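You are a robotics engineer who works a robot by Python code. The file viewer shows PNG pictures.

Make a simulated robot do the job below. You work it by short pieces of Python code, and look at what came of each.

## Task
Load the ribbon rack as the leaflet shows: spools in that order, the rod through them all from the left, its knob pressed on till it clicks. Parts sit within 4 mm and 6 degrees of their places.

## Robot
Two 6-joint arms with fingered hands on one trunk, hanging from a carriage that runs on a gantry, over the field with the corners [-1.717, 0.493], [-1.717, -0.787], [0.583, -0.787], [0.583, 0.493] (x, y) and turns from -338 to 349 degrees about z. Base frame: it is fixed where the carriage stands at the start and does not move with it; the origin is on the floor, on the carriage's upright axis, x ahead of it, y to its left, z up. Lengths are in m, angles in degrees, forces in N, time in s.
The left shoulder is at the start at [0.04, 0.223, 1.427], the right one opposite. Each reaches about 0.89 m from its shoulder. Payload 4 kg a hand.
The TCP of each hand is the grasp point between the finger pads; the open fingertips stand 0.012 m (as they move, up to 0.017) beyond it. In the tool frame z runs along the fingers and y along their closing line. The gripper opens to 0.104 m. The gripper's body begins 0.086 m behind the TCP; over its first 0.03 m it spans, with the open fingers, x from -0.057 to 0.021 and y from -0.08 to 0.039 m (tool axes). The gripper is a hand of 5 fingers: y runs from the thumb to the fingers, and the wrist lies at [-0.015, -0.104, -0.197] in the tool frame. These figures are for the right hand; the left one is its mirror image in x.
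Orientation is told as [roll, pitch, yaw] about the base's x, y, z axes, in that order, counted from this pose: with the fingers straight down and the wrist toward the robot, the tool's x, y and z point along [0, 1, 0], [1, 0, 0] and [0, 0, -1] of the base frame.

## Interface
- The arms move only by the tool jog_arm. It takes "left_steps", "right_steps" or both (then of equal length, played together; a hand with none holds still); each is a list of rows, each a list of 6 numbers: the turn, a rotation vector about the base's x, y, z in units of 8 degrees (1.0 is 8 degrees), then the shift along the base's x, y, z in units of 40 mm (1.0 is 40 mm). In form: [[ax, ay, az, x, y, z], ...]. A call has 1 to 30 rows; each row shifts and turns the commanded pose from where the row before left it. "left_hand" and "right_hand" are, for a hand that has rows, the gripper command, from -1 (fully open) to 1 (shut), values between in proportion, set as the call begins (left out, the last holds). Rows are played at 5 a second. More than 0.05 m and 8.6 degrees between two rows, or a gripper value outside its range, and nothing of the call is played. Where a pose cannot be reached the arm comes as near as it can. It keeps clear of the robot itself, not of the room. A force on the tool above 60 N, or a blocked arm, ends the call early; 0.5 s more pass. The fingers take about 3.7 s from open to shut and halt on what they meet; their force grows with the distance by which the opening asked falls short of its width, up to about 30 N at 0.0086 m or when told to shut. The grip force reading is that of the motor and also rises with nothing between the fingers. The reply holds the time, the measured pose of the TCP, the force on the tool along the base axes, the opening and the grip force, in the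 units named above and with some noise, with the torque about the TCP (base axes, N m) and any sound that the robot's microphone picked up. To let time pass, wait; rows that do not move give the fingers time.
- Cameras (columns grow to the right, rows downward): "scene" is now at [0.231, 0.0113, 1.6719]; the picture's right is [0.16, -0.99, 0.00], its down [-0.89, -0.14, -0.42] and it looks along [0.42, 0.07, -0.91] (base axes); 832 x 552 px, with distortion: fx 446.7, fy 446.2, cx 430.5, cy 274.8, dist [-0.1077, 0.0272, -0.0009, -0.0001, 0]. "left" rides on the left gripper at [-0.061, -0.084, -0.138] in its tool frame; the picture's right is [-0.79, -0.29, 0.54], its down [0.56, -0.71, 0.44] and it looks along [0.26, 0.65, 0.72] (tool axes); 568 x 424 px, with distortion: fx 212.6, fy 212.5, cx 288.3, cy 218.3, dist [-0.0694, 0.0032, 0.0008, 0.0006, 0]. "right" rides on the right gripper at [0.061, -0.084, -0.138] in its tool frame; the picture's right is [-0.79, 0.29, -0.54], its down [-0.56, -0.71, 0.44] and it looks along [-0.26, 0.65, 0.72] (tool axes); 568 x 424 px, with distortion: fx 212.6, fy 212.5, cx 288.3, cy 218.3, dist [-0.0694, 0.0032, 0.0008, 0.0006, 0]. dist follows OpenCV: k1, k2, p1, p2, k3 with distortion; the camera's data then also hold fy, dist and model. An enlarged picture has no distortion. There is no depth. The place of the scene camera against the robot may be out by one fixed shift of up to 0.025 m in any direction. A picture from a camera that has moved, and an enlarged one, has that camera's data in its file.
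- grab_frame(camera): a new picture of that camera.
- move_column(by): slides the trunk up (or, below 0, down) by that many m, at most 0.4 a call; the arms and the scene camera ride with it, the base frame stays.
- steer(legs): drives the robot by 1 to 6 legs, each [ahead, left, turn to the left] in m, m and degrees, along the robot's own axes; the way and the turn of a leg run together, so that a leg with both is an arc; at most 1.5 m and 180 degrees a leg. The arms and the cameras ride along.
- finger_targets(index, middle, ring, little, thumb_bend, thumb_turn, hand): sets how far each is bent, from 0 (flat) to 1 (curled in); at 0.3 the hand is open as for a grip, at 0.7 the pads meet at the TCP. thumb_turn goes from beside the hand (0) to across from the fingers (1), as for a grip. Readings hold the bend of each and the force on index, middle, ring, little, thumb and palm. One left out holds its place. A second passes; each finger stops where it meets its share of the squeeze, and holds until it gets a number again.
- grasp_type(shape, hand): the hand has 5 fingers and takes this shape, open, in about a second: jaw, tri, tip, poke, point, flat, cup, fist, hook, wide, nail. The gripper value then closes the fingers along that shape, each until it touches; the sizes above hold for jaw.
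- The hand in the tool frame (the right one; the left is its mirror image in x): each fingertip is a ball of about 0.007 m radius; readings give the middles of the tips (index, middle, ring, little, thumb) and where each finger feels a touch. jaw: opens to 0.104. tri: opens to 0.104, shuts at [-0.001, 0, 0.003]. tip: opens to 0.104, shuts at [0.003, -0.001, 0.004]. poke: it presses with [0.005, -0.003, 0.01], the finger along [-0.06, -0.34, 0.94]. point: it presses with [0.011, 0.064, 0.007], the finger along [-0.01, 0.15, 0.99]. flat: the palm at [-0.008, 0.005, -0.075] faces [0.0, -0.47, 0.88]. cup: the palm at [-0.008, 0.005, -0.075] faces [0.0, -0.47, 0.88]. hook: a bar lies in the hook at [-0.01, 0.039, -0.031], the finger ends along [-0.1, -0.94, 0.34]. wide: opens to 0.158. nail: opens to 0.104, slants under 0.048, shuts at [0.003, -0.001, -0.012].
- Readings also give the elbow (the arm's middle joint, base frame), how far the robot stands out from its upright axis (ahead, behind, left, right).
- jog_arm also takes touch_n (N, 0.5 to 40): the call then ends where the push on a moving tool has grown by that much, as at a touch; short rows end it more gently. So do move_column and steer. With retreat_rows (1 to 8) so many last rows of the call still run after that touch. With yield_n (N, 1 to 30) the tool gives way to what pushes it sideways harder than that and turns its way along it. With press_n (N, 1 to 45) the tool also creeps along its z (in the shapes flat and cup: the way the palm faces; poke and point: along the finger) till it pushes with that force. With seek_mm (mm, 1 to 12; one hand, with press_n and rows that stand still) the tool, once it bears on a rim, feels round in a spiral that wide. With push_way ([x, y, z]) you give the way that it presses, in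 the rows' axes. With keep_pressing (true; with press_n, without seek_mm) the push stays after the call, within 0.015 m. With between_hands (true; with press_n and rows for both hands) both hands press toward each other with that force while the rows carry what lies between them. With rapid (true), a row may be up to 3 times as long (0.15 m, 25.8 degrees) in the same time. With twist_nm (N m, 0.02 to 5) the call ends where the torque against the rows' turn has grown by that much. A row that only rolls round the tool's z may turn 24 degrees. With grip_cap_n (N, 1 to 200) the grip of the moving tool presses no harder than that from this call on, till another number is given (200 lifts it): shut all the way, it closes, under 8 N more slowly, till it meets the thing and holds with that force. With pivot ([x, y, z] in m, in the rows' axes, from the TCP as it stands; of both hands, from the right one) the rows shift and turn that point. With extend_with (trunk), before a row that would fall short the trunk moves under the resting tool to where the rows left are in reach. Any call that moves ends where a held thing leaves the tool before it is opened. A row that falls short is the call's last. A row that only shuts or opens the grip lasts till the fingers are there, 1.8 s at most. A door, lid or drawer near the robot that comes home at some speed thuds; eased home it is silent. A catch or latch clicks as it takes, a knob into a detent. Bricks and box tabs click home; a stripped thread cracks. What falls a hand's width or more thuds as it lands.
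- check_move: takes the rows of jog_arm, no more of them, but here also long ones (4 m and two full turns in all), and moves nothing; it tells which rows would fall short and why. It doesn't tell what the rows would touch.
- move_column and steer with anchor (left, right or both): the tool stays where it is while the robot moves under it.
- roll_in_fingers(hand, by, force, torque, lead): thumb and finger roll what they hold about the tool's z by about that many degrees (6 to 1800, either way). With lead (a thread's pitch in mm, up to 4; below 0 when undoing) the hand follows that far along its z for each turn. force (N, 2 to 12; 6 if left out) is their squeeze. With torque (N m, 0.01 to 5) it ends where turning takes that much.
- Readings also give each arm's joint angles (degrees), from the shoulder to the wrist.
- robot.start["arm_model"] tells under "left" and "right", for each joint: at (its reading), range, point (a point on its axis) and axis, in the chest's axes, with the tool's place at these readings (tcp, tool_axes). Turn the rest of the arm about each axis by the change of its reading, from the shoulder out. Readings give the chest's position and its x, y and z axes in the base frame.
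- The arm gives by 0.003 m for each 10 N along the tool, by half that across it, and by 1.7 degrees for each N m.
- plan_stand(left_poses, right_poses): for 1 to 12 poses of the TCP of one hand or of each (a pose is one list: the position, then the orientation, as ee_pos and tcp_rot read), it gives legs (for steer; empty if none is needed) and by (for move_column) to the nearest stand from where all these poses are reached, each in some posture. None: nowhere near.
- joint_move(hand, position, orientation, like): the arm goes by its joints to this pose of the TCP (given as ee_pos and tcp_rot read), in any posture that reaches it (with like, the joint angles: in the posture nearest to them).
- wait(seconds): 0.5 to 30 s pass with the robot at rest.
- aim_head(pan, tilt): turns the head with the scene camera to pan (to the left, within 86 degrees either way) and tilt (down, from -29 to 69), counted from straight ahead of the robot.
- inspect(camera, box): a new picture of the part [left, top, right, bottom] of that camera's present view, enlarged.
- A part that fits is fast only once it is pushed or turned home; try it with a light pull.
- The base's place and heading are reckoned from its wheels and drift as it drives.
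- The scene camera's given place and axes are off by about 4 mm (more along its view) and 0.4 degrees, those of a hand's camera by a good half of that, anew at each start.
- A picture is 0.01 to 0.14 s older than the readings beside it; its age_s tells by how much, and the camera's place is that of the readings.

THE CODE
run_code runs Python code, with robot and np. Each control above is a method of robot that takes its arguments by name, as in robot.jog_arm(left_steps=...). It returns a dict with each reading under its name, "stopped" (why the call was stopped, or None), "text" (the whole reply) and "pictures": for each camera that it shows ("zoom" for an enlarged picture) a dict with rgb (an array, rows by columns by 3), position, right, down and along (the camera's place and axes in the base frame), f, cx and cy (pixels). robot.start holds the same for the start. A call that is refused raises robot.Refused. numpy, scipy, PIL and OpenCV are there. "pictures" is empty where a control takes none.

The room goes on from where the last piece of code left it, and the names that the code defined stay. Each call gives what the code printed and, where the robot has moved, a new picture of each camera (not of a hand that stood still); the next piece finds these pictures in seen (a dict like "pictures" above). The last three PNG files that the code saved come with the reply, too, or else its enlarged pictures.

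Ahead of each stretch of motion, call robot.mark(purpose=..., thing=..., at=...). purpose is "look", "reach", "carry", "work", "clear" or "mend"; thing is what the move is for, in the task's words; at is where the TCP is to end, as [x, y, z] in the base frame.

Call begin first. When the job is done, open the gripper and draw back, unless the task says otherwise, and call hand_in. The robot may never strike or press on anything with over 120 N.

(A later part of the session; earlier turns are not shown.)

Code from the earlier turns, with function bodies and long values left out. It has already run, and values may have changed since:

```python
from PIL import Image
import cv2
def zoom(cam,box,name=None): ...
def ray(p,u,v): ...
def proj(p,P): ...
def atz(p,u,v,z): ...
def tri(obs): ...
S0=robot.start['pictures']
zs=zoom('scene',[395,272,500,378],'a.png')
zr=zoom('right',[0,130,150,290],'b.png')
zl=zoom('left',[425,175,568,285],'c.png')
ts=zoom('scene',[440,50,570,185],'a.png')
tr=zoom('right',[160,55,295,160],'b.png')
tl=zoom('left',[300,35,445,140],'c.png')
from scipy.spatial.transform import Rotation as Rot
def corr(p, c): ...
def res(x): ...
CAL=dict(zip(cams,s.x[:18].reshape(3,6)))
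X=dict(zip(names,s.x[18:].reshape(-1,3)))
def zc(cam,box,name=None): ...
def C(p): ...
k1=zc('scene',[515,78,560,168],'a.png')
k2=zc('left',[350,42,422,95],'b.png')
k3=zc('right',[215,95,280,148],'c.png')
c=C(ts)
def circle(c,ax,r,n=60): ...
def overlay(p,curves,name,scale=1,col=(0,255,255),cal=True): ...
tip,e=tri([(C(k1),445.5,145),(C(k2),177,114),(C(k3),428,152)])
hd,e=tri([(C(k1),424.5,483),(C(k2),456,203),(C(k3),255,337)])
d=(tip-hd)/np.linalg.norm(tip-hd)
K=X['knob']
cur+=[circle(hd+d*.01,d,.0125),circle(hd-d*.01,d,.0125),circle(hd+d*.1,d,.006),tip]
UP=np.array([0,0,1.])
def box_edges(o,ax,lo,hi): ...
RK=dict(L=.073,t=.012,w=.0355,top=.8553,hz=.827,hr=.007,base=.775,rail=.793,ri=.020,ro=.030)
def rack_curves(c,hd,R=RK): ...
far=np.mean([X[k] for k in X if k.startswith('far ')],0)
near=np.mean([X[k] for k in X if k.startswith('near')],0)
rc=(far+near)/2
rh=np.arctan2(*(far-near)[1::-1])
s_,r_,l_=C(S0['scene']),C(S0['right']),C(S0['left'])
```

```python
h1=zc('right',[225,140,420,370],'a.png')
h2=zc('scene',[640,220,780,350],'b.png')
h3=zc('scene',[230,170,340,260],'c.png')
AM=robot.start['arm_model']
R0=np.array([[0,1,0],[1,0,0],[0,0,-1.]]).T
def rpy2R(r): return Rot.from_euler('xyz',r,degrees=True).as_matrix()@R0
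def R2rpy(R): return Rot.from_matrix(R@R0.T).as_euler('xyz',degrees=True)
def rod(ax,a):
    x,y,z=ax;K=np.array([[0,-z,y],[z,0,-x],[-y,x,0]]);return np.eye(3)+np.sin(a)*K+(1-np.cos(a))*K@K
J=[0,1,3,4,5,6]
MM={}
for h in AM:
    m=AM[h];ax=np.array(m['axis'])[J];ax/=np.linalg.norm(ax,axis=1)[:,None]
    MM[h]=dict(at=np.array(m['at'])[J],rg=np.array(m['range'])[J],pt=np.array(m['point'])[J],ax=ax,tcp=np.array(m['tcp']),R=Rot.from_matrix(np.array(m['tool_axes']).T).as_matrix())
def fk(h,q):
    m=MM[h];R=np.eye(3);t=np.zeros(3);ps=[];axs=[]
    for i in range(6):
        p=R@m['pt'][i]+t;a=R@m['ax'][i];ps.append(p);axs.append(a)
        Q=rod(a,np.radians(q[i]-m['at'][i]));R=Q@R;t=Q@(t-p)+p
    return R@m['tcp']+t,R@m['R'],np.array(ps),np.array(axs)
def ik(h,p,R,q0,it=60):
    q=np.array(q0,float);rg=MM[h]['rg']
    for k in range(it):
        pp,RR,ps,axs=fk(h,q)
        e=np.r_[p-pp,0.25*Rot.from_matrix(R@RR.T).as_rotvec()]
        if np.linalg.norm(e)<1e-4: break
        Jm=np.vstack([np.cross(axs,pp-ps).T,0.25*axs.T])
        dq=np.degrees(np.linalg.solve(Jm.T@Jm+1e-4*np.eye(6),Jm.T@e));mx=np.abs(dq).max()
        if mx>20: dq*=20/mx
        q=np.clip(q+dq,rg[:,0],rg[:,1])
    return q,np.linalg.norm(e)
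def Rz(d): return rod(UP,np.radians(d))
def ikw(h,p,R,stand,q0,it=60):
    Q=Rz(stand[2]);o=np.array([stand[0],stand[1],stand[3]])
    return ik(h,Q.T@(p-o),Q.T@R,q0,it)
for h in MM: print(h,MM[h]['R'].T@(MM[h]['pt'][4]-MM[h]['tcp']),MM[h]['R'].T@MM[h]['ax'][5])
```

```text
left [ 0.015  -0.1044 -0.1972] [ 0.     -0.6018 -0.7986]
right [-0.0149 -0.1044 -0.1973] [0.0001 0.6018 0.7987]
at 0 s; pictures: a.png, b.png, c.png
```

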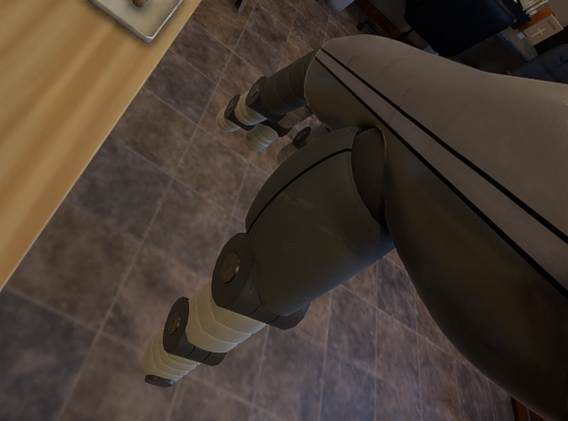

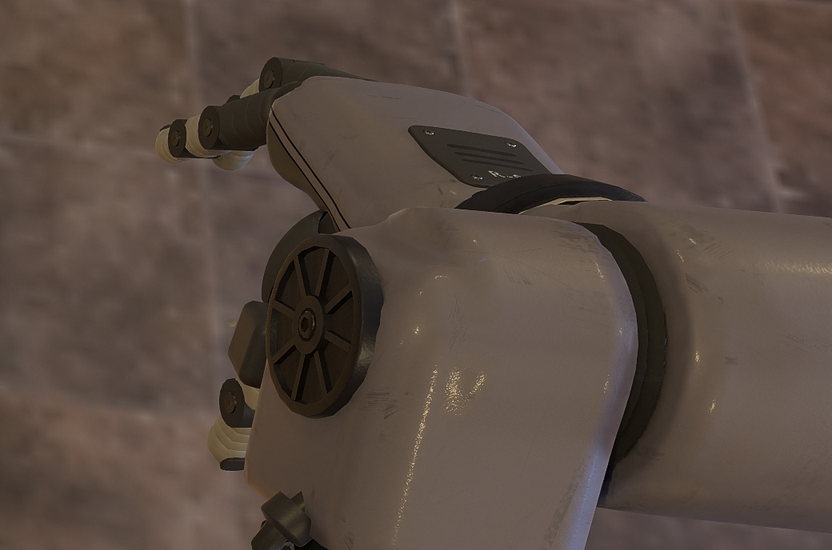

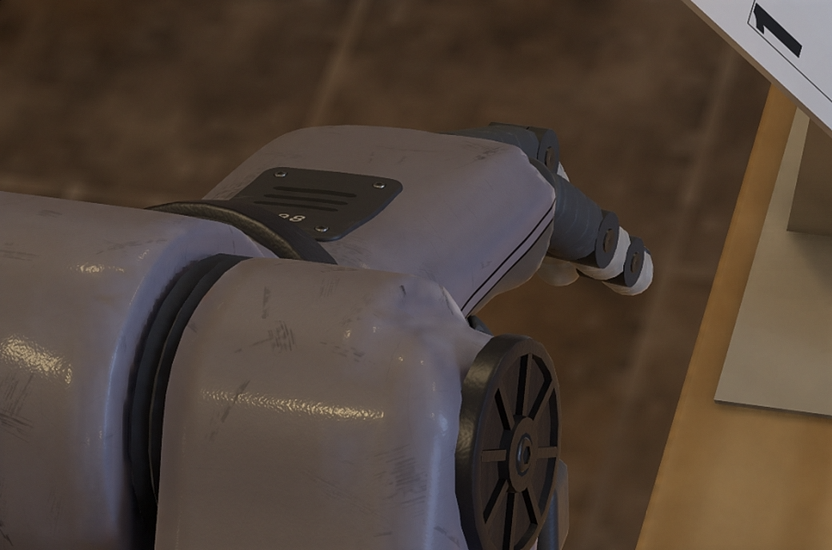

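```python
def hand_caps(h,w=0.104):
    # rough capsules in tool frame for opening w (tri shape: ring/little uncertain -> both variants omitted)
    f=(0.104-w)/0.104
    L=lambda a,b:np.array(a)*(1-f)+np.array(b)*f
    caps=[]
    def chain(ps,rs):
        for a,b,r in zip(ps[:-1],ps[1:],rs): caps.append((np.array(a,float),np.array(b,float),r))
    chain([(.012,.028,-.071),L((.012,.056,-.042),(.010,.037,-.030)),L((.012,.062,-.017),(.008,.024,-.008)),L((.011,.058,.003),(.007,.007,.004))],(.0105,.009,.0075))
    chain([(-.009,.032,-.071),L((-.010,.062,-.042),(-.01,.042,-.030)),L((-.010,.066,-.017),(-.01,.025,-.008)),L((-.010,.059,.004),(-.009,.007,.004))],(.0105,.009,.0075))
    chain([(.004,-.036,-.092),L((.002,-.052,-.05),(.002,-.036,-.045)),L((.001,-.059,-.021),(.001,-.024,-.016)),L((0,-.06,.002),(0,-.008,.003))],(.016,.0095,.008))
    for x in (.006,-.018,-.04): caps.append((np.array([x,.022,-.078]),np.array([x,-.035,-.112]),.018))
    caps.append((np.array([-.015,-.045,-.12]),np.array([-.015,-.07,-.152]),.035))
    caps.append((np.array([.061,-.084,-.138]),np.array([.064,-.092,-.148]),.02))
    if h=='left': caps=[(a*[-1,1,1],b*[-1,1,1],r) for a,b,r in caps]
    return caps
def arm_caps(h,q):
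    p,R,ps,ax=fk(h,q);s=1 if h=='right' else -1
    o=ax[4]*s
    return [(ps[1],ps[2],.06),(ps[2],ps[3],.058),(ps[3],ps[4]-o*.063,.043),(ps[4]-o*.06,ps[4]+o*.015,.052),(ps[4],ps[5],.045)]
def caps_curves(caps,o,Q,cam):
    E=[]
    for a,b,r in caps:
        a=o+Q@a;b=o+Q@b
        E+=[circle(a,a-cam,r),circle(b,b-cam,r),np.linspace(a,b,5)]
    return E
st=robot.start;E=[]
for h in MM:
    q=np.array(st[h+'_joint angles'])[J]
    E+=caps_curves(arm_caps(h,q),np.array(st['chest position']),np.eye(3),s_['position'])
overlay(S0['scene'],E,'a.png',1.5)
E=caps_curves(hand_caps('right')[:9],np.array(st['right_ee_pos']),R0,r_['position']);overlay(h1,E,'b.png',1.5)
E=caps_curves(hand_caps('right'),np.array(st['right_ee_pos']),R0,s_['position']);overlay(h2,E,'c.png',1.2);
```

```text
at 0 s; pictures: a.png, b.png, c.png
```

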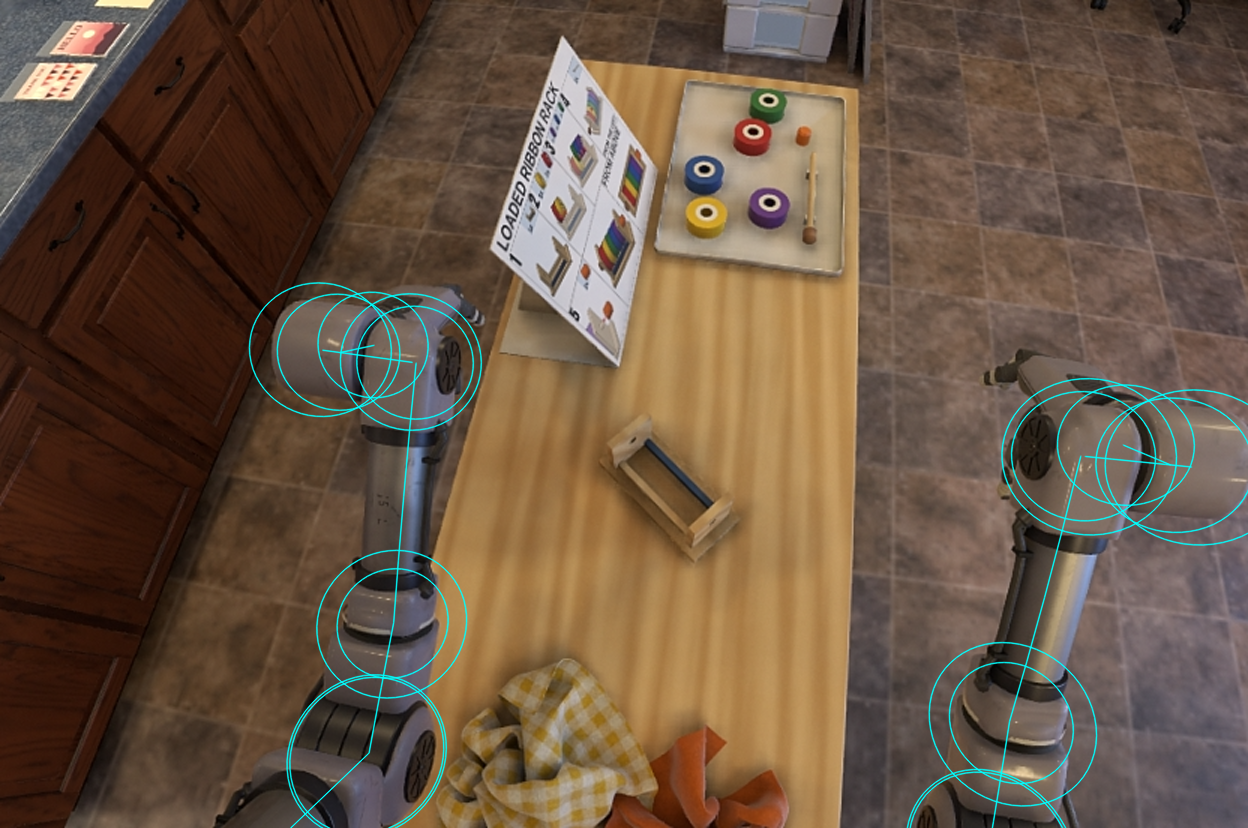

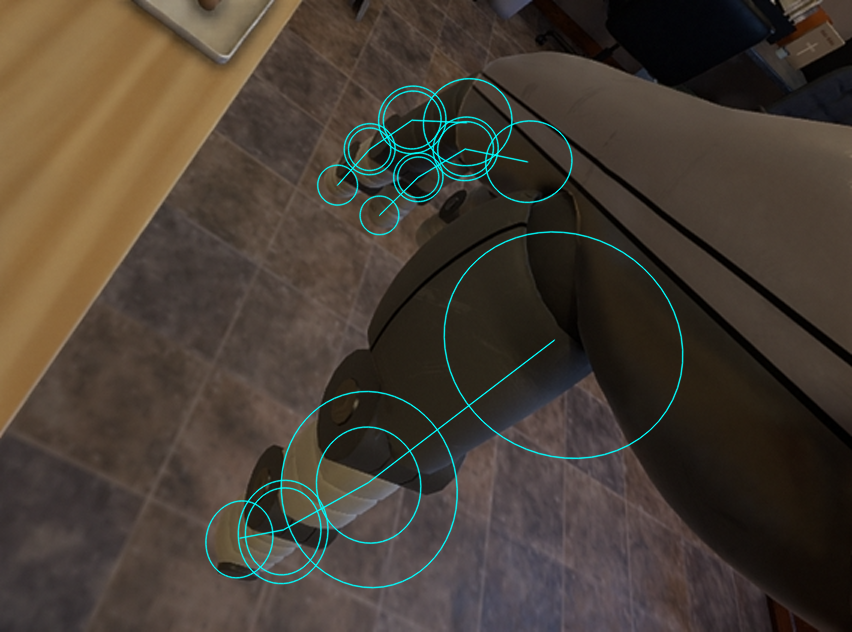

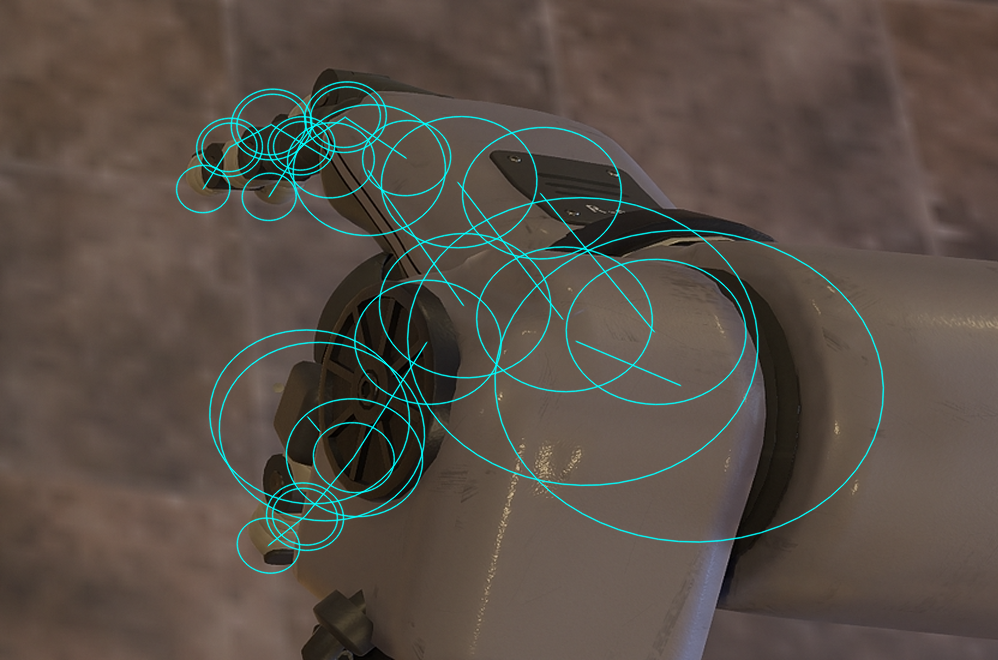

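```python
import time
def hv(d): return np.array([np.cos(np.radians(d)),np.sin(np.radians(d)),0])
def sph(caps,step=0.012):
    Pn=[];rr=[]
    for a,b,r in caps:
        n=max(2,int(np.linalg.norm(b-a)/max(step*.5,r*.6))+2);Pn.append(np.linspace(a,b,n));rr+=[r]*n
    return np.vstack(Pn),np.array(rr)
def sd_box(Pn,c,half,Q=None):
    d=Pn-c
    if Q is not None: d=d@Q
    d=np.abs(d)-half;return np.linalg.norm(np.maximum(d,0),axis=1)+np.minimum(d.max(1),0)
def sd_cyl(Pn,top,r,h):
    d=np.stack([np.linalg.norm(Pn[:,:2]-top[:2],axis=1)-r,np.abs(Pn[:,2]-top[2]+h/2)-h/2],1)
    return np.linalg.norm(np.maximum(d,0),axis=1)+np.minimum(d.max(1),0)
lv=np.array([0,.152,.262]);ll=np.linalg.norm(lv);lv/=ll;QL=np.stack([[1,0,0],lv,np.cross([1,0,0],lv)],1)
def env(Pn,present,rack=True):
    D={'table':sd_box(Pn,np.array([.5,.04,.385]),np.array([.95,.285,.385])),
       'leaf':sd_box(Pn,np.array([.948,.205,.9]),np.array([.215,ll/2,.003]),QL),
       'stand':sd_box(Pn,np.array([.948,.25,.80]),np.array([.215,.06,.04])),
       'cloth':sd_box(Pn,np.array([.12,.04,.8]),np.array([.19,.24,.07]))}
    d=np.abs(sd_box(Pn*[1,1,0],np.array([1.185,-.054,0]),np.array([.22,.158,1])))-.003
    D['rim']=np.hypot(np.maximum(d,0),np.maximum(Pn[:,2]-.783,0))
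    for n in present:
        if n=='rod': D[n]=sd_box(Pn,np.array([1.127,-.153,.783]),np.array([.107,.012,.013]))
        elif n=='knob': D[n]=sd_cyl(Pn,X[n],.013,.028)
        else: D[n]=sd_cyl(Pn,X[n],.035,.028)
    if rack: D['rack']=sd_box(Pn,np.array([rc[0],rc[1],.81]),np.array([.1,.045,.049]),Rz(np.degrees(rh)))
    return D
def tiltR(h,psi,t):
    # closing axis y along heading psi; t>0: index side down
    y=hv(psi);L=hv(psi+90)*(1 if h=='right' else -1);t=np.radians(t)
    z=-np.cos(t)*UP-np.sin(t)*L;return np.stack([np.cross(y,z),y,z],1)
order=['red','yellow','green','blue','purple']
HS={(h,w):sph(hand_caps(h,w)) for h in MM for w in (.088,.07,.045,.024)}
for t in (45,52):
  for i,n in enumerate(order):
    out=[]
    for psi in range(40,200,10):
        R=tiltR('right',psi,t);p=X[n]*[1,1,0]+[0,0,.786]-R[:,2]*.005
        Pn,rr=HS['right',.088];D=env(Pn@R.T+p,order[i+1:]+['rod','knob']);D.pop('table')
        k=min(D,key=lambda k:(D[k]-rr).min());out.append(f"{psi}:{k[:3]}{(D[k]-rr).min()*1000:.0f}")
    print(t,n,' '.join(out))
```

```text
45 red 40:gre28 50:yel32 60:pur26 70:pur26 80:pur26 90:kno27 100:kno24 110:kno21 120:kno18 130:kno18 140:gre12 150:gre6 160:gre1 170:gre-1 180:gre-3 190:gre-3
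45 yellow 40:rim13 50:rim10 60:rim8 70:rim7 80:rim9 90:rim11 100:rim15 110:pur18 120:pur14 130:rim12 140:rim8 150:rim6 160:rim6 170:rim7 180:blu8 190:blu6
45 green 40:rim11 50:rim16 60:rim22 70:kno23 80:kno20 90:kno21 100:kno25 110:kno30 120:rim26 130:rim19 140:rim12 150:rim7 160:rim3 170:rim1 180:rim-0 190:rim0
45 blue 40:rim2 50:rim1 60:rim-1 70:rim-3 80:rim-2 90:rim-1 100:rim2 110:rim6 120:rim8 130:rim12 140:rim16 150:rim23 160:rim30 170:rod35 180:pur33 190:pur29
45 purple 40:rod22 50:rod16 60:rod10 70:rod6 80:rod3 90:rod1 100:rod-0 110:rod-1 120:rod0 130:rod2 140:rod6 150:rod10 160:rod12 170:rod15 180:rod15 190:rod9
52 red 40:yel11 50:yel12 60:pur9 70:pur8 80:pur8 90:pur10 100:rod10 110:rod10 120:rod16 130:kno14 140:kno11 150:gre6 160:gre1 170:gre-1 180:gre-5 190:gre-6
52 yellow 40:rim10 50:rim8 60:rim6 70:rim6 80:rim7 90:rim10 100:rim15 110:rim15 120:rim12 130:rim9 140:rim7 150:rim5 160:rim4 170:rim5 180:blu8 190:blu6
52 green 40:rim12 50:rim17 60:rim23 70:kno20 80:kno16 90:rod10 100:rod10 110:rod19 120:rim23 130:rim19 140:rim12 150:rim7 160:rim3 170:rim1 180:rim-0 190:rim0
52 blue 40:rim-1 50:rim-2 60:rim-3 70:rim-3 80:rim-3 90:rim-2 100:rim1 110:rim7 120:pur8 130:pur8 140:rod13 150:rod12 160:rod13 170:rod15 180:rod21 190:kno18
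52 purple 40:rod22 50:rod16 60:rod10 70:rod6 80:rod3 90:rod0 100:rod-2 110:rod-3 120:rod-2 130:rod-0 140:rod3 150:rod6 160:rod6 170:rod8 180:rod8 190:rod3
at 0 s; pictures: none, as the robot has not moved
```

```python
print('rim',tri([(C(ts),143,470),(C(tr),22,155),(C(tl),168,408)]),tri([(C(ts),646,67),(C(tr),521,229),(C(tl),231,36)]),tri([(C(ts),228,24),(C(tr),299,36)]),tri([(C(ts),627,529),(C(tr),378,417),(C(tl),552,108)]))
RH=np.degrees(rh);U=hv(RH);N=hv(RH-90)
T=47
def pickpose(n,psi,t=T):
    R=tiltR('right',psi,t);return X[n]*[1,1,0]+[0,0,.786]-R[:,2]*.005,R
def placepose(s,t=T):
    R=tiltR('right',RH+90,t-90);return rc*[1,1,0]+U*s+[0,0,.823]-R[:,2]*.005,R
def margin(h,q): 
    rg=MM[h]['rg'];return min((q-rg[:,0]).min(),(rg[:,1]-q).min())
def armclear(h,q,stand,present=order+['rod','knob']):
    Pn,rr=sph(arm_caps(h,q));Pn=Pn@Rz(stand[2]).T+[stand[0],stand[1],stand[3]]
    D=env(Pn,present);k=min(D,key=lambda k:(D[k]-rr).min());return k,(D[k]-rr).min()
qr0=MM['right']['at'];ql0=MM['left']['at']
t0=time.time()
for stand in [(.58,-.36,55,1.2),(.58,-.36,75,1.2),(.58,-.36,75,1.3),(.58,-.25,55,1.3),(.58,-.2,40,1.3),(.58,-.42,90,1.2)]:
    print(stand)
    for n,psi in (('red',100),('red',130),('yellow',110),('green',100),('green',130),('blue',140),('purple',155),('knob',110)):
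        q,e=ikw('right',*pickpose(n,psi),stand,qr0);print('  ',n,psi,q.round(0),round(e,3),armclear('right',q,stand))
    for s in (-.058,.058,.14):
        q,e=ikw('right',*placepose(s),stand,qr0);print('  place',s,q.round(0),round(e,3),armclear('right',q,stand))
print(time.time()-t0)
```

```text
rim (array([0.9672, 0.1042, 0.7785]), [0.0008, 0.0005, 0.0005]) (array([ 1.3924, -0.2081,  0.7844]), [0.0022, 0.0015, 0.0009]) (array([1.3945, 0.1035, 0.7818]), [0.0005, 0.0005]) (array([ 0.9676, -0.2097,  0.7815]), [0.0007, 0.0003, 0.0006])
(0.58, -0.36, 55, 1.2)
   red 100 [ 18.   8.  87.  10. -48. -62.] 0.0 ('table', np.float64(0.06361919983440456))
   red 130 [ 20.  23.  85.  55. -58. -99.] 0.0 ('rod', np.float64(0.0638630191735498))
   yellow 110 [  6. -23. 102.  -7. -52. -80.] 0.0 ('table', np.float64(0.062782326859455))
   green 100 [ 26.  18.  73.  24. -43. -70.] 0.0 ('knob', np.float64(0.06218626511833708))
   green 130 [  33.   29.   61.   67.  -58. -115.] 0.0 ('knob', np.float64(0.07260927111513027))
   blue 140 [  21.    7.   89.   44.  -66. -103.] 0.0 ('purple', np.float64(0.06224758973410287))
   purple 155 [   2.   24.  111.   67.  -70. -107.] 0.0 ('rod', np.float64(0.07087421155669736))
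   knob 110 [  5.  29.  99.  37. -46. -70.] 0.0 ('rim', np.float64(0.07853731454799796))
  place -0.058 [  17.  -23.   98.  -93. -115.  -89.] 0.742 ('table', np.float64(0.0795401470720555))
  place 0.058 [  24.  -23.   74.   10. -115.  -38.] 0.31 ('rim', np.float64(0.04975943516484298))
  place 0.14 [ 59. -23.  20.  37. -91. -41.] 0.154 ('leaf', np.float64(0.011653711724147281))
(0.58, -0.36, 75, 1.2)
   red 100 [-12.  42. 100.   4. -38. -15.] 0.0 ('rod', np.float64(0.05110550937500131))
   red 130 [-21.  63. 100.  66. -17. -67.] 0.0 ('rod', np.float64(0.06386668604003115))
   yellow 110 [ -7.   2. 115.  -9. -52. -49.] 0.0 ('table', np.float64(0.04166209308670931))
   green 100 [-10.  51.  87.  18. -26. -21.] 0.0 ('rod', np.float64(0.05541181704564318))
   green 130 [  -9.   67.   78.  111.  -28. -112.] 0.0 ('knob', np.float64(0.07261023943371489))
   blue 140 [ -6.  41. 106.  55. -40. -77.] 0.0 ('purple', np.float64(0.062246962846066636))
   purple 155 [-50.  77. 118.  40.   4. -49.] 0.0 ('rod', np.float64(0.07081079244194324))
   knob 110 [-55.  88.  89. -79. -22. 113.] 0.056 ('rim', np.float64(0.06633446140196239))
  place -0.058 [   7.  -23.  108.    0. -115.  -41.] 0.304 ('table', np.float64(0.06376304378411325))
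  place 0.058 [  24.  -23.   84.   29. -113.  -26.] 0.082 ('leaf', np.float64(0.039674194573108806))
  place 0.14 [  39.  -20.   64.   40. -106.  -27.] 0.0 ('leaf', np.float64(-0.014174351082381943))
(0.58, -0.36, 75, 1.3)
   red 100 [ -6.  30.  82.  -2. -24. -22.] 0.0 ('rod', np.float64(0.05562511039030588))
   red 130 [  -9.   46.   83.   81.  -24. -101.] 0.0 ('rod', np.float64(0.06386387608571703))
   yellow 110 [ -8.   1.  97. -13. -33. -43.] 0.0 ('rim', np.float64(0.07686751016962572))
   green 100 [ -1.  38.  69.  23. -17. -41.] 0.0 ('knob', np.float64(0.06217613551543273))
   green 130 [   6.   51.   56.  109.  -38. -133.] 0.0 ('knob', np.float64(0.0726121075113776))
   blue 140 [ -2.  32.  90.  62. -36. -98.] 0.0 ('purple', np.float64(0.06224721330401625))
   purple 155 [ -28.   50.  105.   94.  -26. -119.] 0.0 ('rod', np.float64(0.07086475137133316))
   knob 110 [-26.  45.  83.  -2.  -4. -10.] 0.0 ('rim', np.float64(0.07852808653317792))
  place -0.058 [   4.  -23.   89.   13. -106.  -41.] 0.197 ('table', np.float64(0.0794911277980918))
  place 0.058 [ 25. -23.  65.  32. -98. -36.] 0.025 ('leaf', np.float64(0.04104726262979863))
  place 0.14 [ 45. -17.  35.  42. -88. -43.] 0.0 ('leaf', np.float64(-0.012999041557269525))
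(0.58, -0.25, 55, 1.3)
   red 100 [  2.  18.  87.  21. -32. -64.] 0.0 ('rod', np.float64(0.06496460856678461))
   red 130 [   6.   32.   81.   75.  -46. -115.] 0.0 ('rod', np.float64(0.06386326864777053))
   yellow 110 [-10. -11. 105.   7. -39. -83.] 0.0 ('rim', np.float64(0.07686239121735654))
   green 100 [ 12.  27.  71.  42. -29. -79.] 0.0 ('knob', np.float64(0.0621753885511008))
   green 130 [  24.   36.   51.   88.  -54. -136.] 0.0 ('knob', np.float64(0.0726122911168307))
   blue 140 [   5.   18.   90.   60.  -54. -114.] 0.0 ('purple', np.float64(0.062276759700396186))
   purple 155 [ -14.   36.  104.   85.  -54. -127.] 0.0 ('rod', np.float64(0.07087728578979924))
   knob 110 [-10.  38.  92.  57. -26. -83.] 0.0 ('rim', np.float64(0.07855612156779639))
  place -0.058 [ -12.  -23.  109.  -90. -114.  -86.] 0.695 ('table', np.float64(0.1375358678094522))
  place 0.058 [   5.  -23.   84.    1. -115.  -54.] 0.285 ('table', np.float64(0.06955291861959816))
  place 0.14 [  24.  -23.   59.   19. -106.  -47.] 0.166 ('leaf', np.float64(0.01981967128895705))
(0.58, -0.2, 40, 1.3)
   red 100 [ 11.   7.  82.  29. -40. -88.] 0.0 ('rod', np.float64(0.06495838043126827))
   red 130 [  19.   18.   72.   67.  -60. -126.] 0.0 ('rod', np.float64(0.0638712101514673))
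   yellow 110 [  -8.  -20.  103.   16.  -47. -104.] 0.0 ('rim', np.float64(0.07686209888605137))
   green 100 [  25.   15.   62.   45.  -37. -100.] 0.0 ('knob', np.float64(0.06217460604444372))
   green 130 [  50.   22.   17.   77.  -61. -156.] 0.004 ('knob', np.float64(0.07332016121857654))
   blue 140 [  14.    5.   83.   55.  -67. -125.] 0.0 ('purple', np.float64(0.06225190108997497))
   purple 155 [  -1.   22.   98.   75.  -75. -133.] 0.0 ('rod', np.float64(0.07086118721636195))
   knob 110 [   6.   25.   85.   60.  -43. -104.] 0.0 ('rim', np.float64(0.07852802831103269))
  place -0.058 [ -20.  -23.   88.  -81. -115. -104.] 0.615 ('table', np.float64(0.030011116712538803))
  place 0.058 [  -4.  -23.   95.  -52. -115.  -91.] 0.544 ('rim', np.float64(0.1174574170883413))
  place 0.14 [  10.  -23.   72.   -7. -115.  -61.] 0.349 ('rim', np.float64(0.042774036338100105))
(0.58, -0.42, 90, 1.2)
   red 100 [-43.  72.  94. -24. -32.  56.] 0.0 ('rod', np.float64(0.049531111008312485))
   red 130 [-41.  70.  84.  17.   7.  -4.] 0.044 ('rod', np.float64(0.039610550346412976))
   yellow 110 [-14.  22. 114. -14. -52. -17.] 0.0 ('table', np.float64(0.06683496638226465))
   green 100 [-54.  86.  71. -61. -18. 113.] 0.002 ('knob', np.float64(0.06065076318878003))
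   green 130 [-56.  84.  75.  61.  27. -32.] 0.003 ('knob', np.float64(0.07077044766682679))
   blue 140 [-29.  62. 102.  33. -11. -34.] 0.0 ('purple', np.float64(0.06225433480214333))
   purple 155 [-54.  68. 106.  26.   9. -34.] 0.069 ('rod', np.float64(0.017288943178387653))
   knob 110 [-66.  90.  91. -70. -37. 117.] 0.148 ('rod', np.float64(0.030946100012539127))
  place -0.058 [  13.  -23.  102.   28. -111.  -19.] 0.063 ('rack', np.float64(0.03524871342234066))
  place 0.058 [  28.  -12.   85.   46. -105.  -15.] 0.0 ('leaf', np.float64(0.03896655449561951))
  place 0.14 [  40.   -3.   66.   53. -101.  -21.] 0.0 ('leaf', np.float64(-0.015380821199880365))
0.41681623458862305
at 0 s; pictures: none, as the robot has not moved
```

```python
def rollU(R,phi): return rod(U,np.radians(phi))@R
def knobpose(s,phi=0,t=T):
    R=rollU(tiltR('right',RH+90,t-90),phi);return rc*[1,1,0]+U*s+[0,0,.827]-R[:,2]*.004,R
def rodpose(s,t=-15,phi=0):
    R=rollU(tiltR('left',RH+90,t),phi);return rc*[1,1,0]+U*s+[0,0,.827]-R[:,2]*.004,R
def show(h,lab,pose,stand,q0):
    q,e=ikw(h,*pose,stand,q0,100);k,c=armclear(h,q,stand);print('  ',lab,stand[2],q.round(0),round(e,3),k,round(c,3));return q
for x,y,z in [(.575,-.42,1.3),(.575,-.48,1.3),(.575,-.52,1.27)]:
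    print(x,y,z)
    for H in (62,70):
        for n,psi in (('red',120),('yellow',110),('green',110),('blue',135),('purple',150),('knob',110)): show('right',(n,psi),pickpose(n,psi),(x,y,H,z),qr0)
    for H in (105,115):
        for s in (-.058,.058): show('right',('place',s),placepose(s),(x,y,H,z),qr0)
    for H in (105,115):
        show('right','knob',knobpose(.13,20),(x,y,H,z),qr0)
        for s in (-.30,-.095): show('left',('rod',s),rodpose(s),(x,y,H,z),ql0)
    for H in (-10,10,25):
        show('left','rodpick',(np.array([1.031,-.153,.789]),tiltR('left',90,-15)),(x,y,H,z),ql0)
```

```text
0.575 -0.42 1.3
   ('red', 120) 62 [ 22.  18.  65.  48. -37. -98.] 0.0 rod 0.064
   ('yellow', 110) 62 [ 10. -13.  77. -11. -31. -63.] 0.0 rim 0.077
   ('green', 110) 62 [  34.   22.   43.   55.  -30. -104.] 0.0 knob 0.063
   ('blue', 135) 62 [  24.    8.   67.   46.  -45. -109.] 0.0 purple 0.062
   ('purple', 150) 62 [   2.   19.   94.   63.  -56. -115.] 0.0 rod 0.071
   ('knob', 110) 62 [  7.  25.  79.  38. -31. -77.] 0.0 rim 0.079
   ('red', 120) 70 [ 11.  28.  73.  49. -32. -87.] 0.0 rod 0.064
   ('yellow', 110) 70 [  5.  -6.  84. -13. -32. -52.] 0.0 rim 0.077
   ('green', 110) 70 [ 21.  32.  56.  55. -27. -91.] 0.0 knob 0.063
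   ('blue', 135) 70 [  15.   17.   76.   49.  -42. -100.] 0.0 purple 0.062
   ('purple', 150) 70 [  -8.   31.   99.   69.  -44. -109.] 0.0 rod 0.071
   ('knob', 110) 70 [ -5.  34.  83.  34. -23. -60.] 0.0 rim 0.079
   ('place', -0.058) 105 [  3.  -7. 102.  46. -91. -15.] 0.0 rack 0.029
   ('place', 0.058) 105 [ 15.   8.  87.  61. -88. -17.] 0.0 leaf 0.039
   ('place', -0.058) 115 [ -5.   5. 110.  55. -81.  -7.] 0.0 rack 0.029
   ('place', 0.058) 115 [  4.  22.  96.  72. -77. -11.] 0.0 leaf 0.038
   knob 105 [ 20.  19.  70.  87. -79. -42.] 0.0 leaf -0.006
   ('rod', -0.3) 105 [-40. -23. 135. -23. -44.  -3.] 0.183 cloth 0.116
   ('rod', -0.095) 105 [-24. -23. 110. -76. -29.  17.] 0.406 cloth 0.058
   knob 115 [  7.  32.  79. 101. -68. -41.] 0.0 leaf -0.006
   ('rod', -0.3) 115 [-34. -23. 134. -23. -49. -23.] 0.261 cloth 0.141
   ('rod', -0.095) 115 [-26. -23. 109. -82. -20.  -7.] 0.526 cloth 0.056
   rodpick -10 [ -4.  -7.  95. -46. -85. 106.] 0.0 table 0.104
   rodpick 10 [  6. -23.  78. -62. -71.  98.] 0.014 rim 0.103
   rodpick 25 [  9. -23.  67. -73. -63.  96.] 0.139 rim 0.07
0.575 -0.48 1.3
   ('red', 120) 62 [  34.   13.   49.   47.  -34. -105.] 0.0 rod 0.064
   ('yellow', 110) 62 [ 21. -14.  61. -19. -26. -54.] 0.0 rim 0.077
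   ('green', 110) 62 [  47.   18.   25.   55.  -24. -112.] 0.017 knob 0.072
   ('blue', 135) 62 [  36.    5.   47.   48.  -40. -116.] 0.0 purple 0.062
   ('purple', 150) 62 [  12.   13.   84.   57.  -58. -117.] 0.0 rod 0.071
   ('knob', 110) 62 [ 17.  19.  69.  35. -32. -81.] 0.0 rim 0.079
   ('red', 120) 70 [ 23.  22.  61.  47. -32. -93.] 0.0 rod 0.064
   ('yellow', 110) 70 [ 15.  -7.  70. -18. -29. -47.] 0.0 rim 0.077
   ('green', 110) 70 [  37.   27.   36.   59.  -25. -105.] 0.0 knob 0.063
   ('blue', 135) 70 [  26.   13.   61.   48.  -40. -106.] 0.0 purple 0.062
   ('purple', 150) 70 [   2.   23.   91.   63.  -49. -111.] 0.0 rod 0.071
   ('knob', 110) 70 [  6.  28.  75.  33. -27. -67.] 0.0 rim 0.079
   ('place', -0.058) 105 [ 13.  -4.  90.  49. -88. -16.] 0.0 rack 0.029
   ('place', 0.058) 105 [ 27.   8.  69.  61. -87. -23.] 0.0 leaf 0.04
   ('place', -0.058) 115 [  4.   9.  99.  59. -80.  -8.] 0.0 rack 0.029
   ('place', 0.058) 115 [ 15.  22.  81.  73. -80. -16.] 0.0 leaf 0.039
   knob 105 [ 37.  17.  42.  84. -82. -54.] 0.0 leaf -0.003
   ('rod', -0.3) 105 [-30. -23. 127. -34. -46.   8.] 0.187 cloth 0.119
   ('rod', -0.095) 105 [-13. -23. 100. -75. -42.  35.] 0.348 cloth 0.051
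   knob 115 [ 22.  29.  59.  98. -75. -47.] 0.0 leaf -0.004
   ('rod', -0.3) 115 [-25. -23. 127. -36. -48. -13.] 0.286 cloth 0.15
   ('rod', -0.095) 115 [-15. -23. 100. -84. -35.  18.] 0.467 cloth 0.047
   rodpick -10 [ -5.   3.  98. -36. -86. 106.] 0.0 table 0.102
   rodpick 10 [  7. -17.  80. -53. -72.  94.] 0.0 rim 0.106
   rodpick 25 [ 13. -23.  66. -64. -63.  93.] 0.059 rim 0.096
0.575 -0.52 1.27
   ('red', 120) 62 [  41.   11.   43.   43.  -34. -103.] 0.0 rod 0.064
   ('yellow', 110) 62 [ 27. -15.  55. -23. -27. -50.] 0.0 rim 0.077
   ('green', 110) 62 [  59.   16.    9.   57.  -20. -118.] 0.025 rod 0.077
   ('blue', 135) 62 [  45.    3.   37.   46.  -38. -116.] 0.0 purple 0.062
   ('purple', 150) 62 [  17.   10.   82.   53.  -61. -114.] 0.0 rod 0.071
   ('knob', 110) 62 [ 23.  16.  67.  29. -35. -78.] 0.0 rim 0.079
   ('red', 120) 70 [ 29.  20.  57.  42. -34. -91.] 0.0 rod 0.064
   ('yellow', 110) 70 [ 22.  -8.  66. -20. -31. -46.] 0.0 rim 0.077
   ('green', 110) 70 [  46.   24.   27.   55.  -25. -106.] 0.0 knob 0.063
   ('blue', 135) 70 [  34.   11.   55.   44.  -41. -104.] 0.0 purple 0.062
   ('purple', 150) 70 [   9.   20.   90.   58.  -54. -107.] 0.0 rod 0.071
   ('knob', 110) 70 [ 13.  26.  75.  29. -32. -65.] 0.0 rim 0.079
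   ('place', -0.058) 105 [ 19.  -2.  86.  51. -90. -14.] 0.0 rack 0.029
   ('place', 0.058) 105 [ 35.   9.  61.  61. -88. -24.] 0.0 leaf 0.041
   ('place', -0.058) 115 [ 11.  11.  96.  61. -83.  -6.] 0.0 rack 0.029
   ('place', 0.058) 115 [ 23.  22.  75.  73. -83. -16.] 0.0 leaf 0.039
   knob 105 [ 49.  17.  28.  82. -83. -57.] 0.007 leaf 0.005
   ('rod', -0.3) 105 [-21. -23. 127. -43. -52.   5.] 0.238 cloth 0.129
   ('rod', -0.095) 105 [ -5. -23.  98. -77. -49.  37.] 0.362 cloth 0.052
   knob 115 [ 31.  29.  50.  95. -79. -48.] 0.0 leaf -0.004
   ('rod', -0.3) 115 [-19. -23. 121. -69. -24. -33.] 0.534 cloth 0.13
   ('rod', -0.095) 115 [ -8. -23.  98. -91. -42.  24.] 0.492 cloth 0.034
   rodpick -10 [ -7.  10. 103. -29. -91. 105.] 0.0 table 0.085
   rodpick 10 [  9. -12.  86. -47. -77.  89.] 0.0 rim 0.105
   rodpick 25 [ 16. -23.  71. -58. -67.  86.] 0.024 rim 0.101
at 0 s; pictures: none, as the robot has not moved
```

```python
def rodpose(s,t=45,phi=0):
    R=rollU(tiltR('left',RH-90,t),phi);return rc*[1,1,0]+U*s+[0,0,.827]-R[:,2]*.004,R
for x,y,z in [(.575,-.42,1.3),(.575,-.46,1.3)]:
    print(x,y,z)
    for H in (90,100):
        for phi in (0,-20,-40):
            for s in (.10,.125): show('right',('knob',phi,s),knobpose(s,phi),(x,y,H,z),qr0)
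        for phi in (0,30):
            for s in (-.30,-.095): show('left',('rod',phi,s),rodpose(s,45,phi),(x,y,H,z),ql0)
    for H in (10,20,30):
        show('left','rodpick',(np.array([1.031,-.153,.789]),tiltR('left',-90,45)),(x,y,H,z),ql0)
        show('right','knobpick',pickpose('knob',70),(x,y,H,z),qr0)
```

```text
0.575 -0.42 1.3
   ('knob', 0, 0.1) 90 [ 35.  -6.  57.  50. -92. -32.] 0.0 leaf 0.016
   ('knob', 0, 0.125) 90 [ 40.  -4.  47.  51. -90. -35.] 0.0 leaf -0.001
   ('knob', -20, 0.1) 90 [ 44. -10.  43.  33. -94. -22.] 0.0 leaf 0.002
   ('knob', -20, 0.125) 90 [ 54.  -8.  23.  35. -87. -28.] 0.0 leaf -0.013
   ('knob', -40, 0.1) 90 [ 65. -13.   2.  22. -84. -16.] 0.019 leaf 0.001
   ('knob', -40, 0.125) 90 [ 50. -12.  33.  20. -98. -11.] 0.029 leaf 0.001
   ('rod', 0, -0.3) 90 [ -46.   50.  133.   90.  -52. -138.] 0.0 cloth 0.046
   ('rod', 0, -0.095) 90 [ -10.   -2.  119.   55.  -98. -131.] 0.0 cloth 0.046
   ('rod', 30, -0.3) 90 [ -52.   17.  143.   40.  -66. -148.] 0.0 cloth 0.088
   ('rod', 30, -0.095) 90 [ -17.  -23.  124.    9.  -94. -165.] 0.042 cloth 0.086
   ('knob', 0, 0.1) 100 [ 25.   5.  73.  59. -91. -24.] 0.0 leaf 0.014
   ('knob', 0, 0.125) 100 [ 29.   7.  66.  61. -90. -26.] 0.0 leaf -0.002
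   ('knob', -20, 0.1) 100 [  33.   -0.   64.   41. -100.  -14.] 0.0 leaf 0.0
   ('knob', -20, 0.125) 100 [ 37.   2.  56.  42. -98. -17.] 0.0 leaf -0.016
   ('knob', -40, 0.1) 100 [  45.   -5.   41.   26. -102.   -8.] 0.0 leaf -0.016
   ('knob', -40, 0.125) 100 [ 55.  -3.  22.  27. -95. -13.] 0.0 leaf -0.038
   ('rod', 0, -0.3) 100 [ -30.   31.  130.   81.  -82. -137.] 0.0 cloth 0.046
   ('rod', 0, -0.095) 100 [  -3.  -15.  111.   43. -109. -140.] 0.0 cloth 0.046
   ('rod', 30, -0.3) 100 [ -39.    5.  141.   38.  -86. -158.] 0.0 cloth 0.088
   ('rod', 30, -0.095) 100 [ -12.  -23.  119.    0.  -98. -172.] 0.13 cloth 0.054
   rodpick 10 [  -0.    8.  101.   55.  -69. -119.] 0.0 rack 0.079
   knobpick 10 [  51.  -22.    2. -144.   -8.   73.] 0.083 rim 0.116
   rodpick 20 [   8.   -4.   92.   47.  -77. -127.] 0.0 rim 0.083
   knobpick 20 [  57.  -17.    2. -142.  -13.   79.] 0.045 rim 0.138
   rodpick 30 [  14.  -14.   82.   40.  -81. -135.] 0.0 rim 0.083
   knobpick 30 [  56.  -11.    2. -127.  -17.   69.] 0.11 rod 0.108
0.575 -0.46 1.3
   ('knob', 0, 0.1) 90 [ 50.  -5.  28.  52. -83. -42.] 0.0 leaf 0.016
   ('knob', 0, 0.125) 90 [ 64.  -3.   3.  54. -75. -52.] 0.014 leaf 0.02
   ('knob', -20, 0.1) 90 [ 51.  -9.  31.  34. -89. -24.] 0.017 leaf 0.026
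   ('knob', -20, 0.125) 90 [ 52.  -8.  30.  34. -90. -24.] 0.032 leaf 0.024
   ('knob', -40, 0.1) 90 [ 52. -13.  31.  19. -98. -10.] 0.049 leaf 0.035
   ('knob', -40, 0.125) 90 [ 53. -11.  30.  20. -98. -11.] 0.063 leaf 0.033
   ('rod', 0, -0.3) 90 [ -37.   45.  129.   88.  -61. -135.] 0.0 cloth 0.046
   ('rod', 0, -0.095) 90 [  -3.   -1.  112.   55.  -98. -131.] 0.0 cloth 0.046
   ('rod', 30, -0.3) 90 [ -43.   16.  141.   41.  -72. -145.] 0.0 cloth 0.088
   ('rod', 30, -0.095) 90 [ -10.  -23.  119.   10.  -93. -160.] 0.017 cloth 0.095
   ('knob', 0, 0.1) 100 [ 34.   5.  58.  59. -88. -29.] 0.0 leaf 0.015
   ('knob', 0, 0.125) 100 [ 40.   7.  48.  60. -87. -34.] 0.0 leaf -0.001
   ('knob', -20, 0.1) 100 [ 44.   1.  44.  41. -94. -20.] 0.0 leaf 0.002
   ('knob', -20, 0.125) 100 [ 55.   2.  23.  42. -87. -27.] 0.0 leaf -0.013
   ('knob', -40, 0.1) 100 [ 52.  -4.  30.  26. -98. -10.] 0.018 leaf 0.002
   ('knob', -40, 0.125) 100 [ 52.  -2.  30.  26. -99. -11.] 0.032 leaf -0.003
   ('rod', 0, -0.3) 100 [ -22.   25.  125.   79.  -89. -135.] 0.0 cloth 0.046
   ('rod', 0, -0.095) 100 [   4.  -14.  104.   44. -107. -140.] 0.0 cloth 0.046
   ('rod', 30, -0.3) 100 [ -31.    1.  137.   37.  -91. -158.] 0.0 cloth 0.088
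   ('rod', 30, -0.095) 100 [  -6.  -23.  112.    2.  -96. -171.] 0.11 cloth 0.055
   rodpick 10 [   1.   14.   98.   62.  -67. -120.] 0.0 rim 0.083
   knobpick 10 [  51.  -22.    2. -144.   -9.   73.] 0.12 rim 0.129
   rodpick 20 [  10.    2.   89.   53.  -77. -128.] 0.0 rim 0.083
   knobpick 20 [  50.  -20.    5. -124.  -11.   58.] 0.131 rim 0.107
   rodpick 30 [  18.   -9.   78.   45.  -81. -135.] 0.0 rim 0.083
   knobpick 30 [  60.  -13.    2. -130.  -19.   74.] 0.174 rod 0.151
at 0 s; pictures: none, as the robot has not moved
```

```python
last=robot.start
def upd(r,h=None,verbose=True):
    global last
    last=r
    if verbose:
        print('t',r['time'],'stopped:',r['stopped'],'base',r['robot x, y, heading'],'chest',r['chest position'])
        for a in ([h] if h else ['left','right']):
            print(' ',a,r[a+'_ee_pos'],r[a+'_tcp_rot'],'F',r[a+'_force'],'M',r[a+'_moment'],'w',r[a+'_grip_width'],'gf',r[a+'_gripper_force'],'ff',r[a+'_finger forces'],'q',r[a+'_joint angles'])
        for k in r:
            if k not in robot.start: print('  +',k,r[k])
    return r
def cur(h): return np.array(last[h+'_ee_pos']),rpy2R(last[h+'_tcp_rot'])
def stand_now():
    c=last['chest position'];a=last['chest axes'][0];return (c[0],c[1],np.degrees(np.arctan2(a[1],a[0])),c[2])
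def leg_to(x,y,H):
    bx,by,bh=last['robot x, y, heading'];th=H-bh;d=Rz(-bh)@np.array([x-bx,y-by,0]);a=np.radians(th)/2
    v=(a/np.sin(a) if abs(a)>1e-6 else 1)*Rz(-th/2)@d;return [float(v[0]),float(v[1]),float(th)]
lg=leg_to(.57,-.44,70);print(lg)
robot.mark(purpose='reach',thing='red spool',at=[1.2515,-0.037,0.787])
r=upd(robot.steer(legs=[lg]));print(r['text'][-600:])
```

```text
[0.22968945702503954, -0.7340140907459511, 70.2]
t 4.2 stopped: None base [0.5628, -0.4312, 70.5] chest [0.5667, -0.4338, 1.4263]
  left [0.5043, 0.186, 1.0439] [0.1, 0.0, 70.4] F [0.5, -0.2, -0.3] M [-0.02, -0.02, 0.0] w 0.1037 gf 0.0 ff [0.0, 0.0, 0.0, 0.0, 0.0, 0.1] q [18.4, -0.7, 0.0, 102.3, -0.6, -83.7, -0.1]
  right [1.0341, -0.0227, 1.0887] [-0.1, 0.0, 70.4] F [0.1, 0.8, -0.3] M [-0.01, -0.07, -0.02] w 0.1038 gf 0.1 ff [0.0, 0.0, 0.0, 0.0, 0.1, 0.0] q [18.8, 6.8, 0.0, 110.3, 6.5, -92.0, 2.4]
  + cut short leg 1
t_finger forces: [0.0, 0.0, 0.0, 0.0, 0.1, 0.0]
right_fingertips: [[0.0118, 0.0582, 0.0033], [-0.0097, 0.0593, 0.0039], [-0.0303, 0.0588, 0.0], [-0.0548, 0.0554, -0.0179], [-0.0006, -0.0585, 0.0017]]
right_joint angles: [18.8, 6.8, 0.0, 110.3, 6.5, -92.0, 2.4]
right_elbow: [0.8751, -0.3542, 1.1134]
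trunk travel left (down, up): [-0.6, 0.2]
robot x, y, heading: [0.5628, -0.4312, 70.5]
stands out: [0.638, 0.094, 0.33, 0.364]
chest position: [0.5667, -0.4338, 1.4263]
chest axes: [[0.3348, 0.9423, -0.0001], [-0.9423, 0.3348, 0.0002], [0.0003, 0.0, 1.0]]
head pan, tilt: [9.1, 65.0]
cut short: leg 1
at 4 s; pictures: scene, right, left
```

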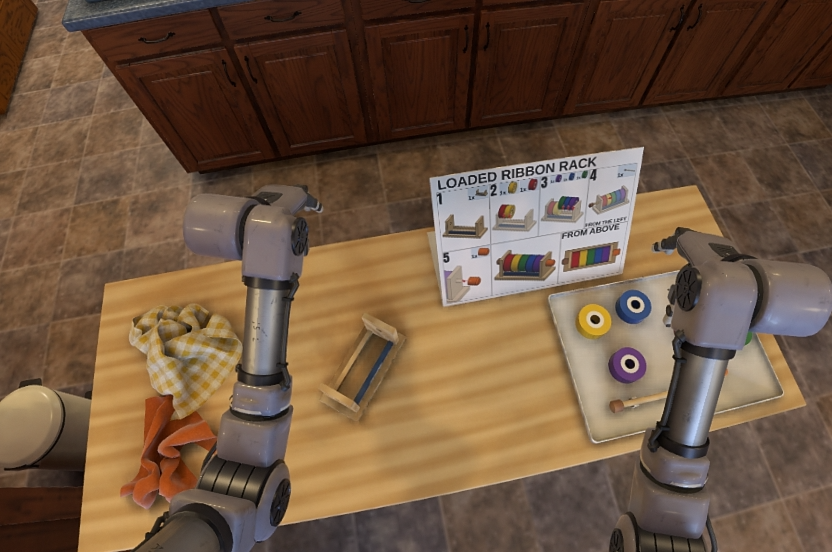

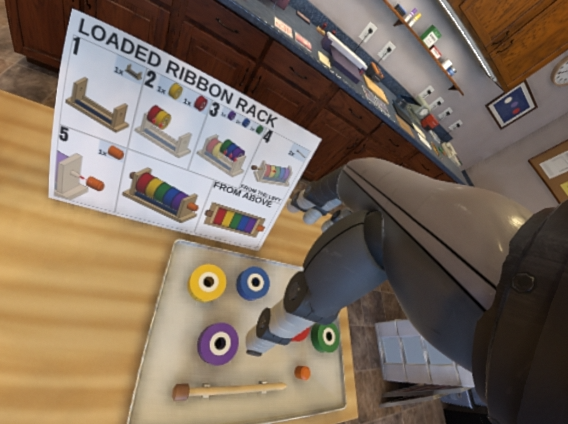

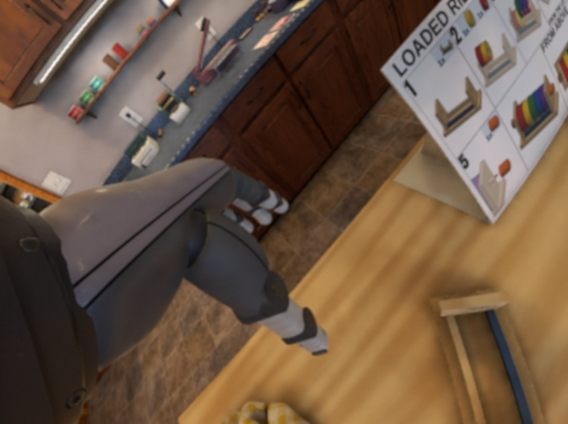

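```python
S1={k:dict(v,cam=k) for k,v in seen.items()}
lf=zc('scene',[425,140,650,310],'a.png')
ws=zc('scene',[310,305,415,425]);overlay(ws,rack_curves(rc,rh),'b.png',1.5)
wr=zc('right',[160,250,350,415])
def tray_curves(XX=X,names=order):
    E=[]
    for n in names: E+=[circle(XX[n],UP,.035),circle(XX[n],UP,.011),circle(XX[n]-UP*.028,UP,.035)]
    return E
overlay(wr,tray_curves()+[circle(X['knob'],UP,.013),tip,hd],'c.png',2)
wl=zc('left',[420,280,568,424]);wt=zc('scene',[560,280,690,420])
```

```text
at 4 s; pictures: a.png, b.png, c.png
```

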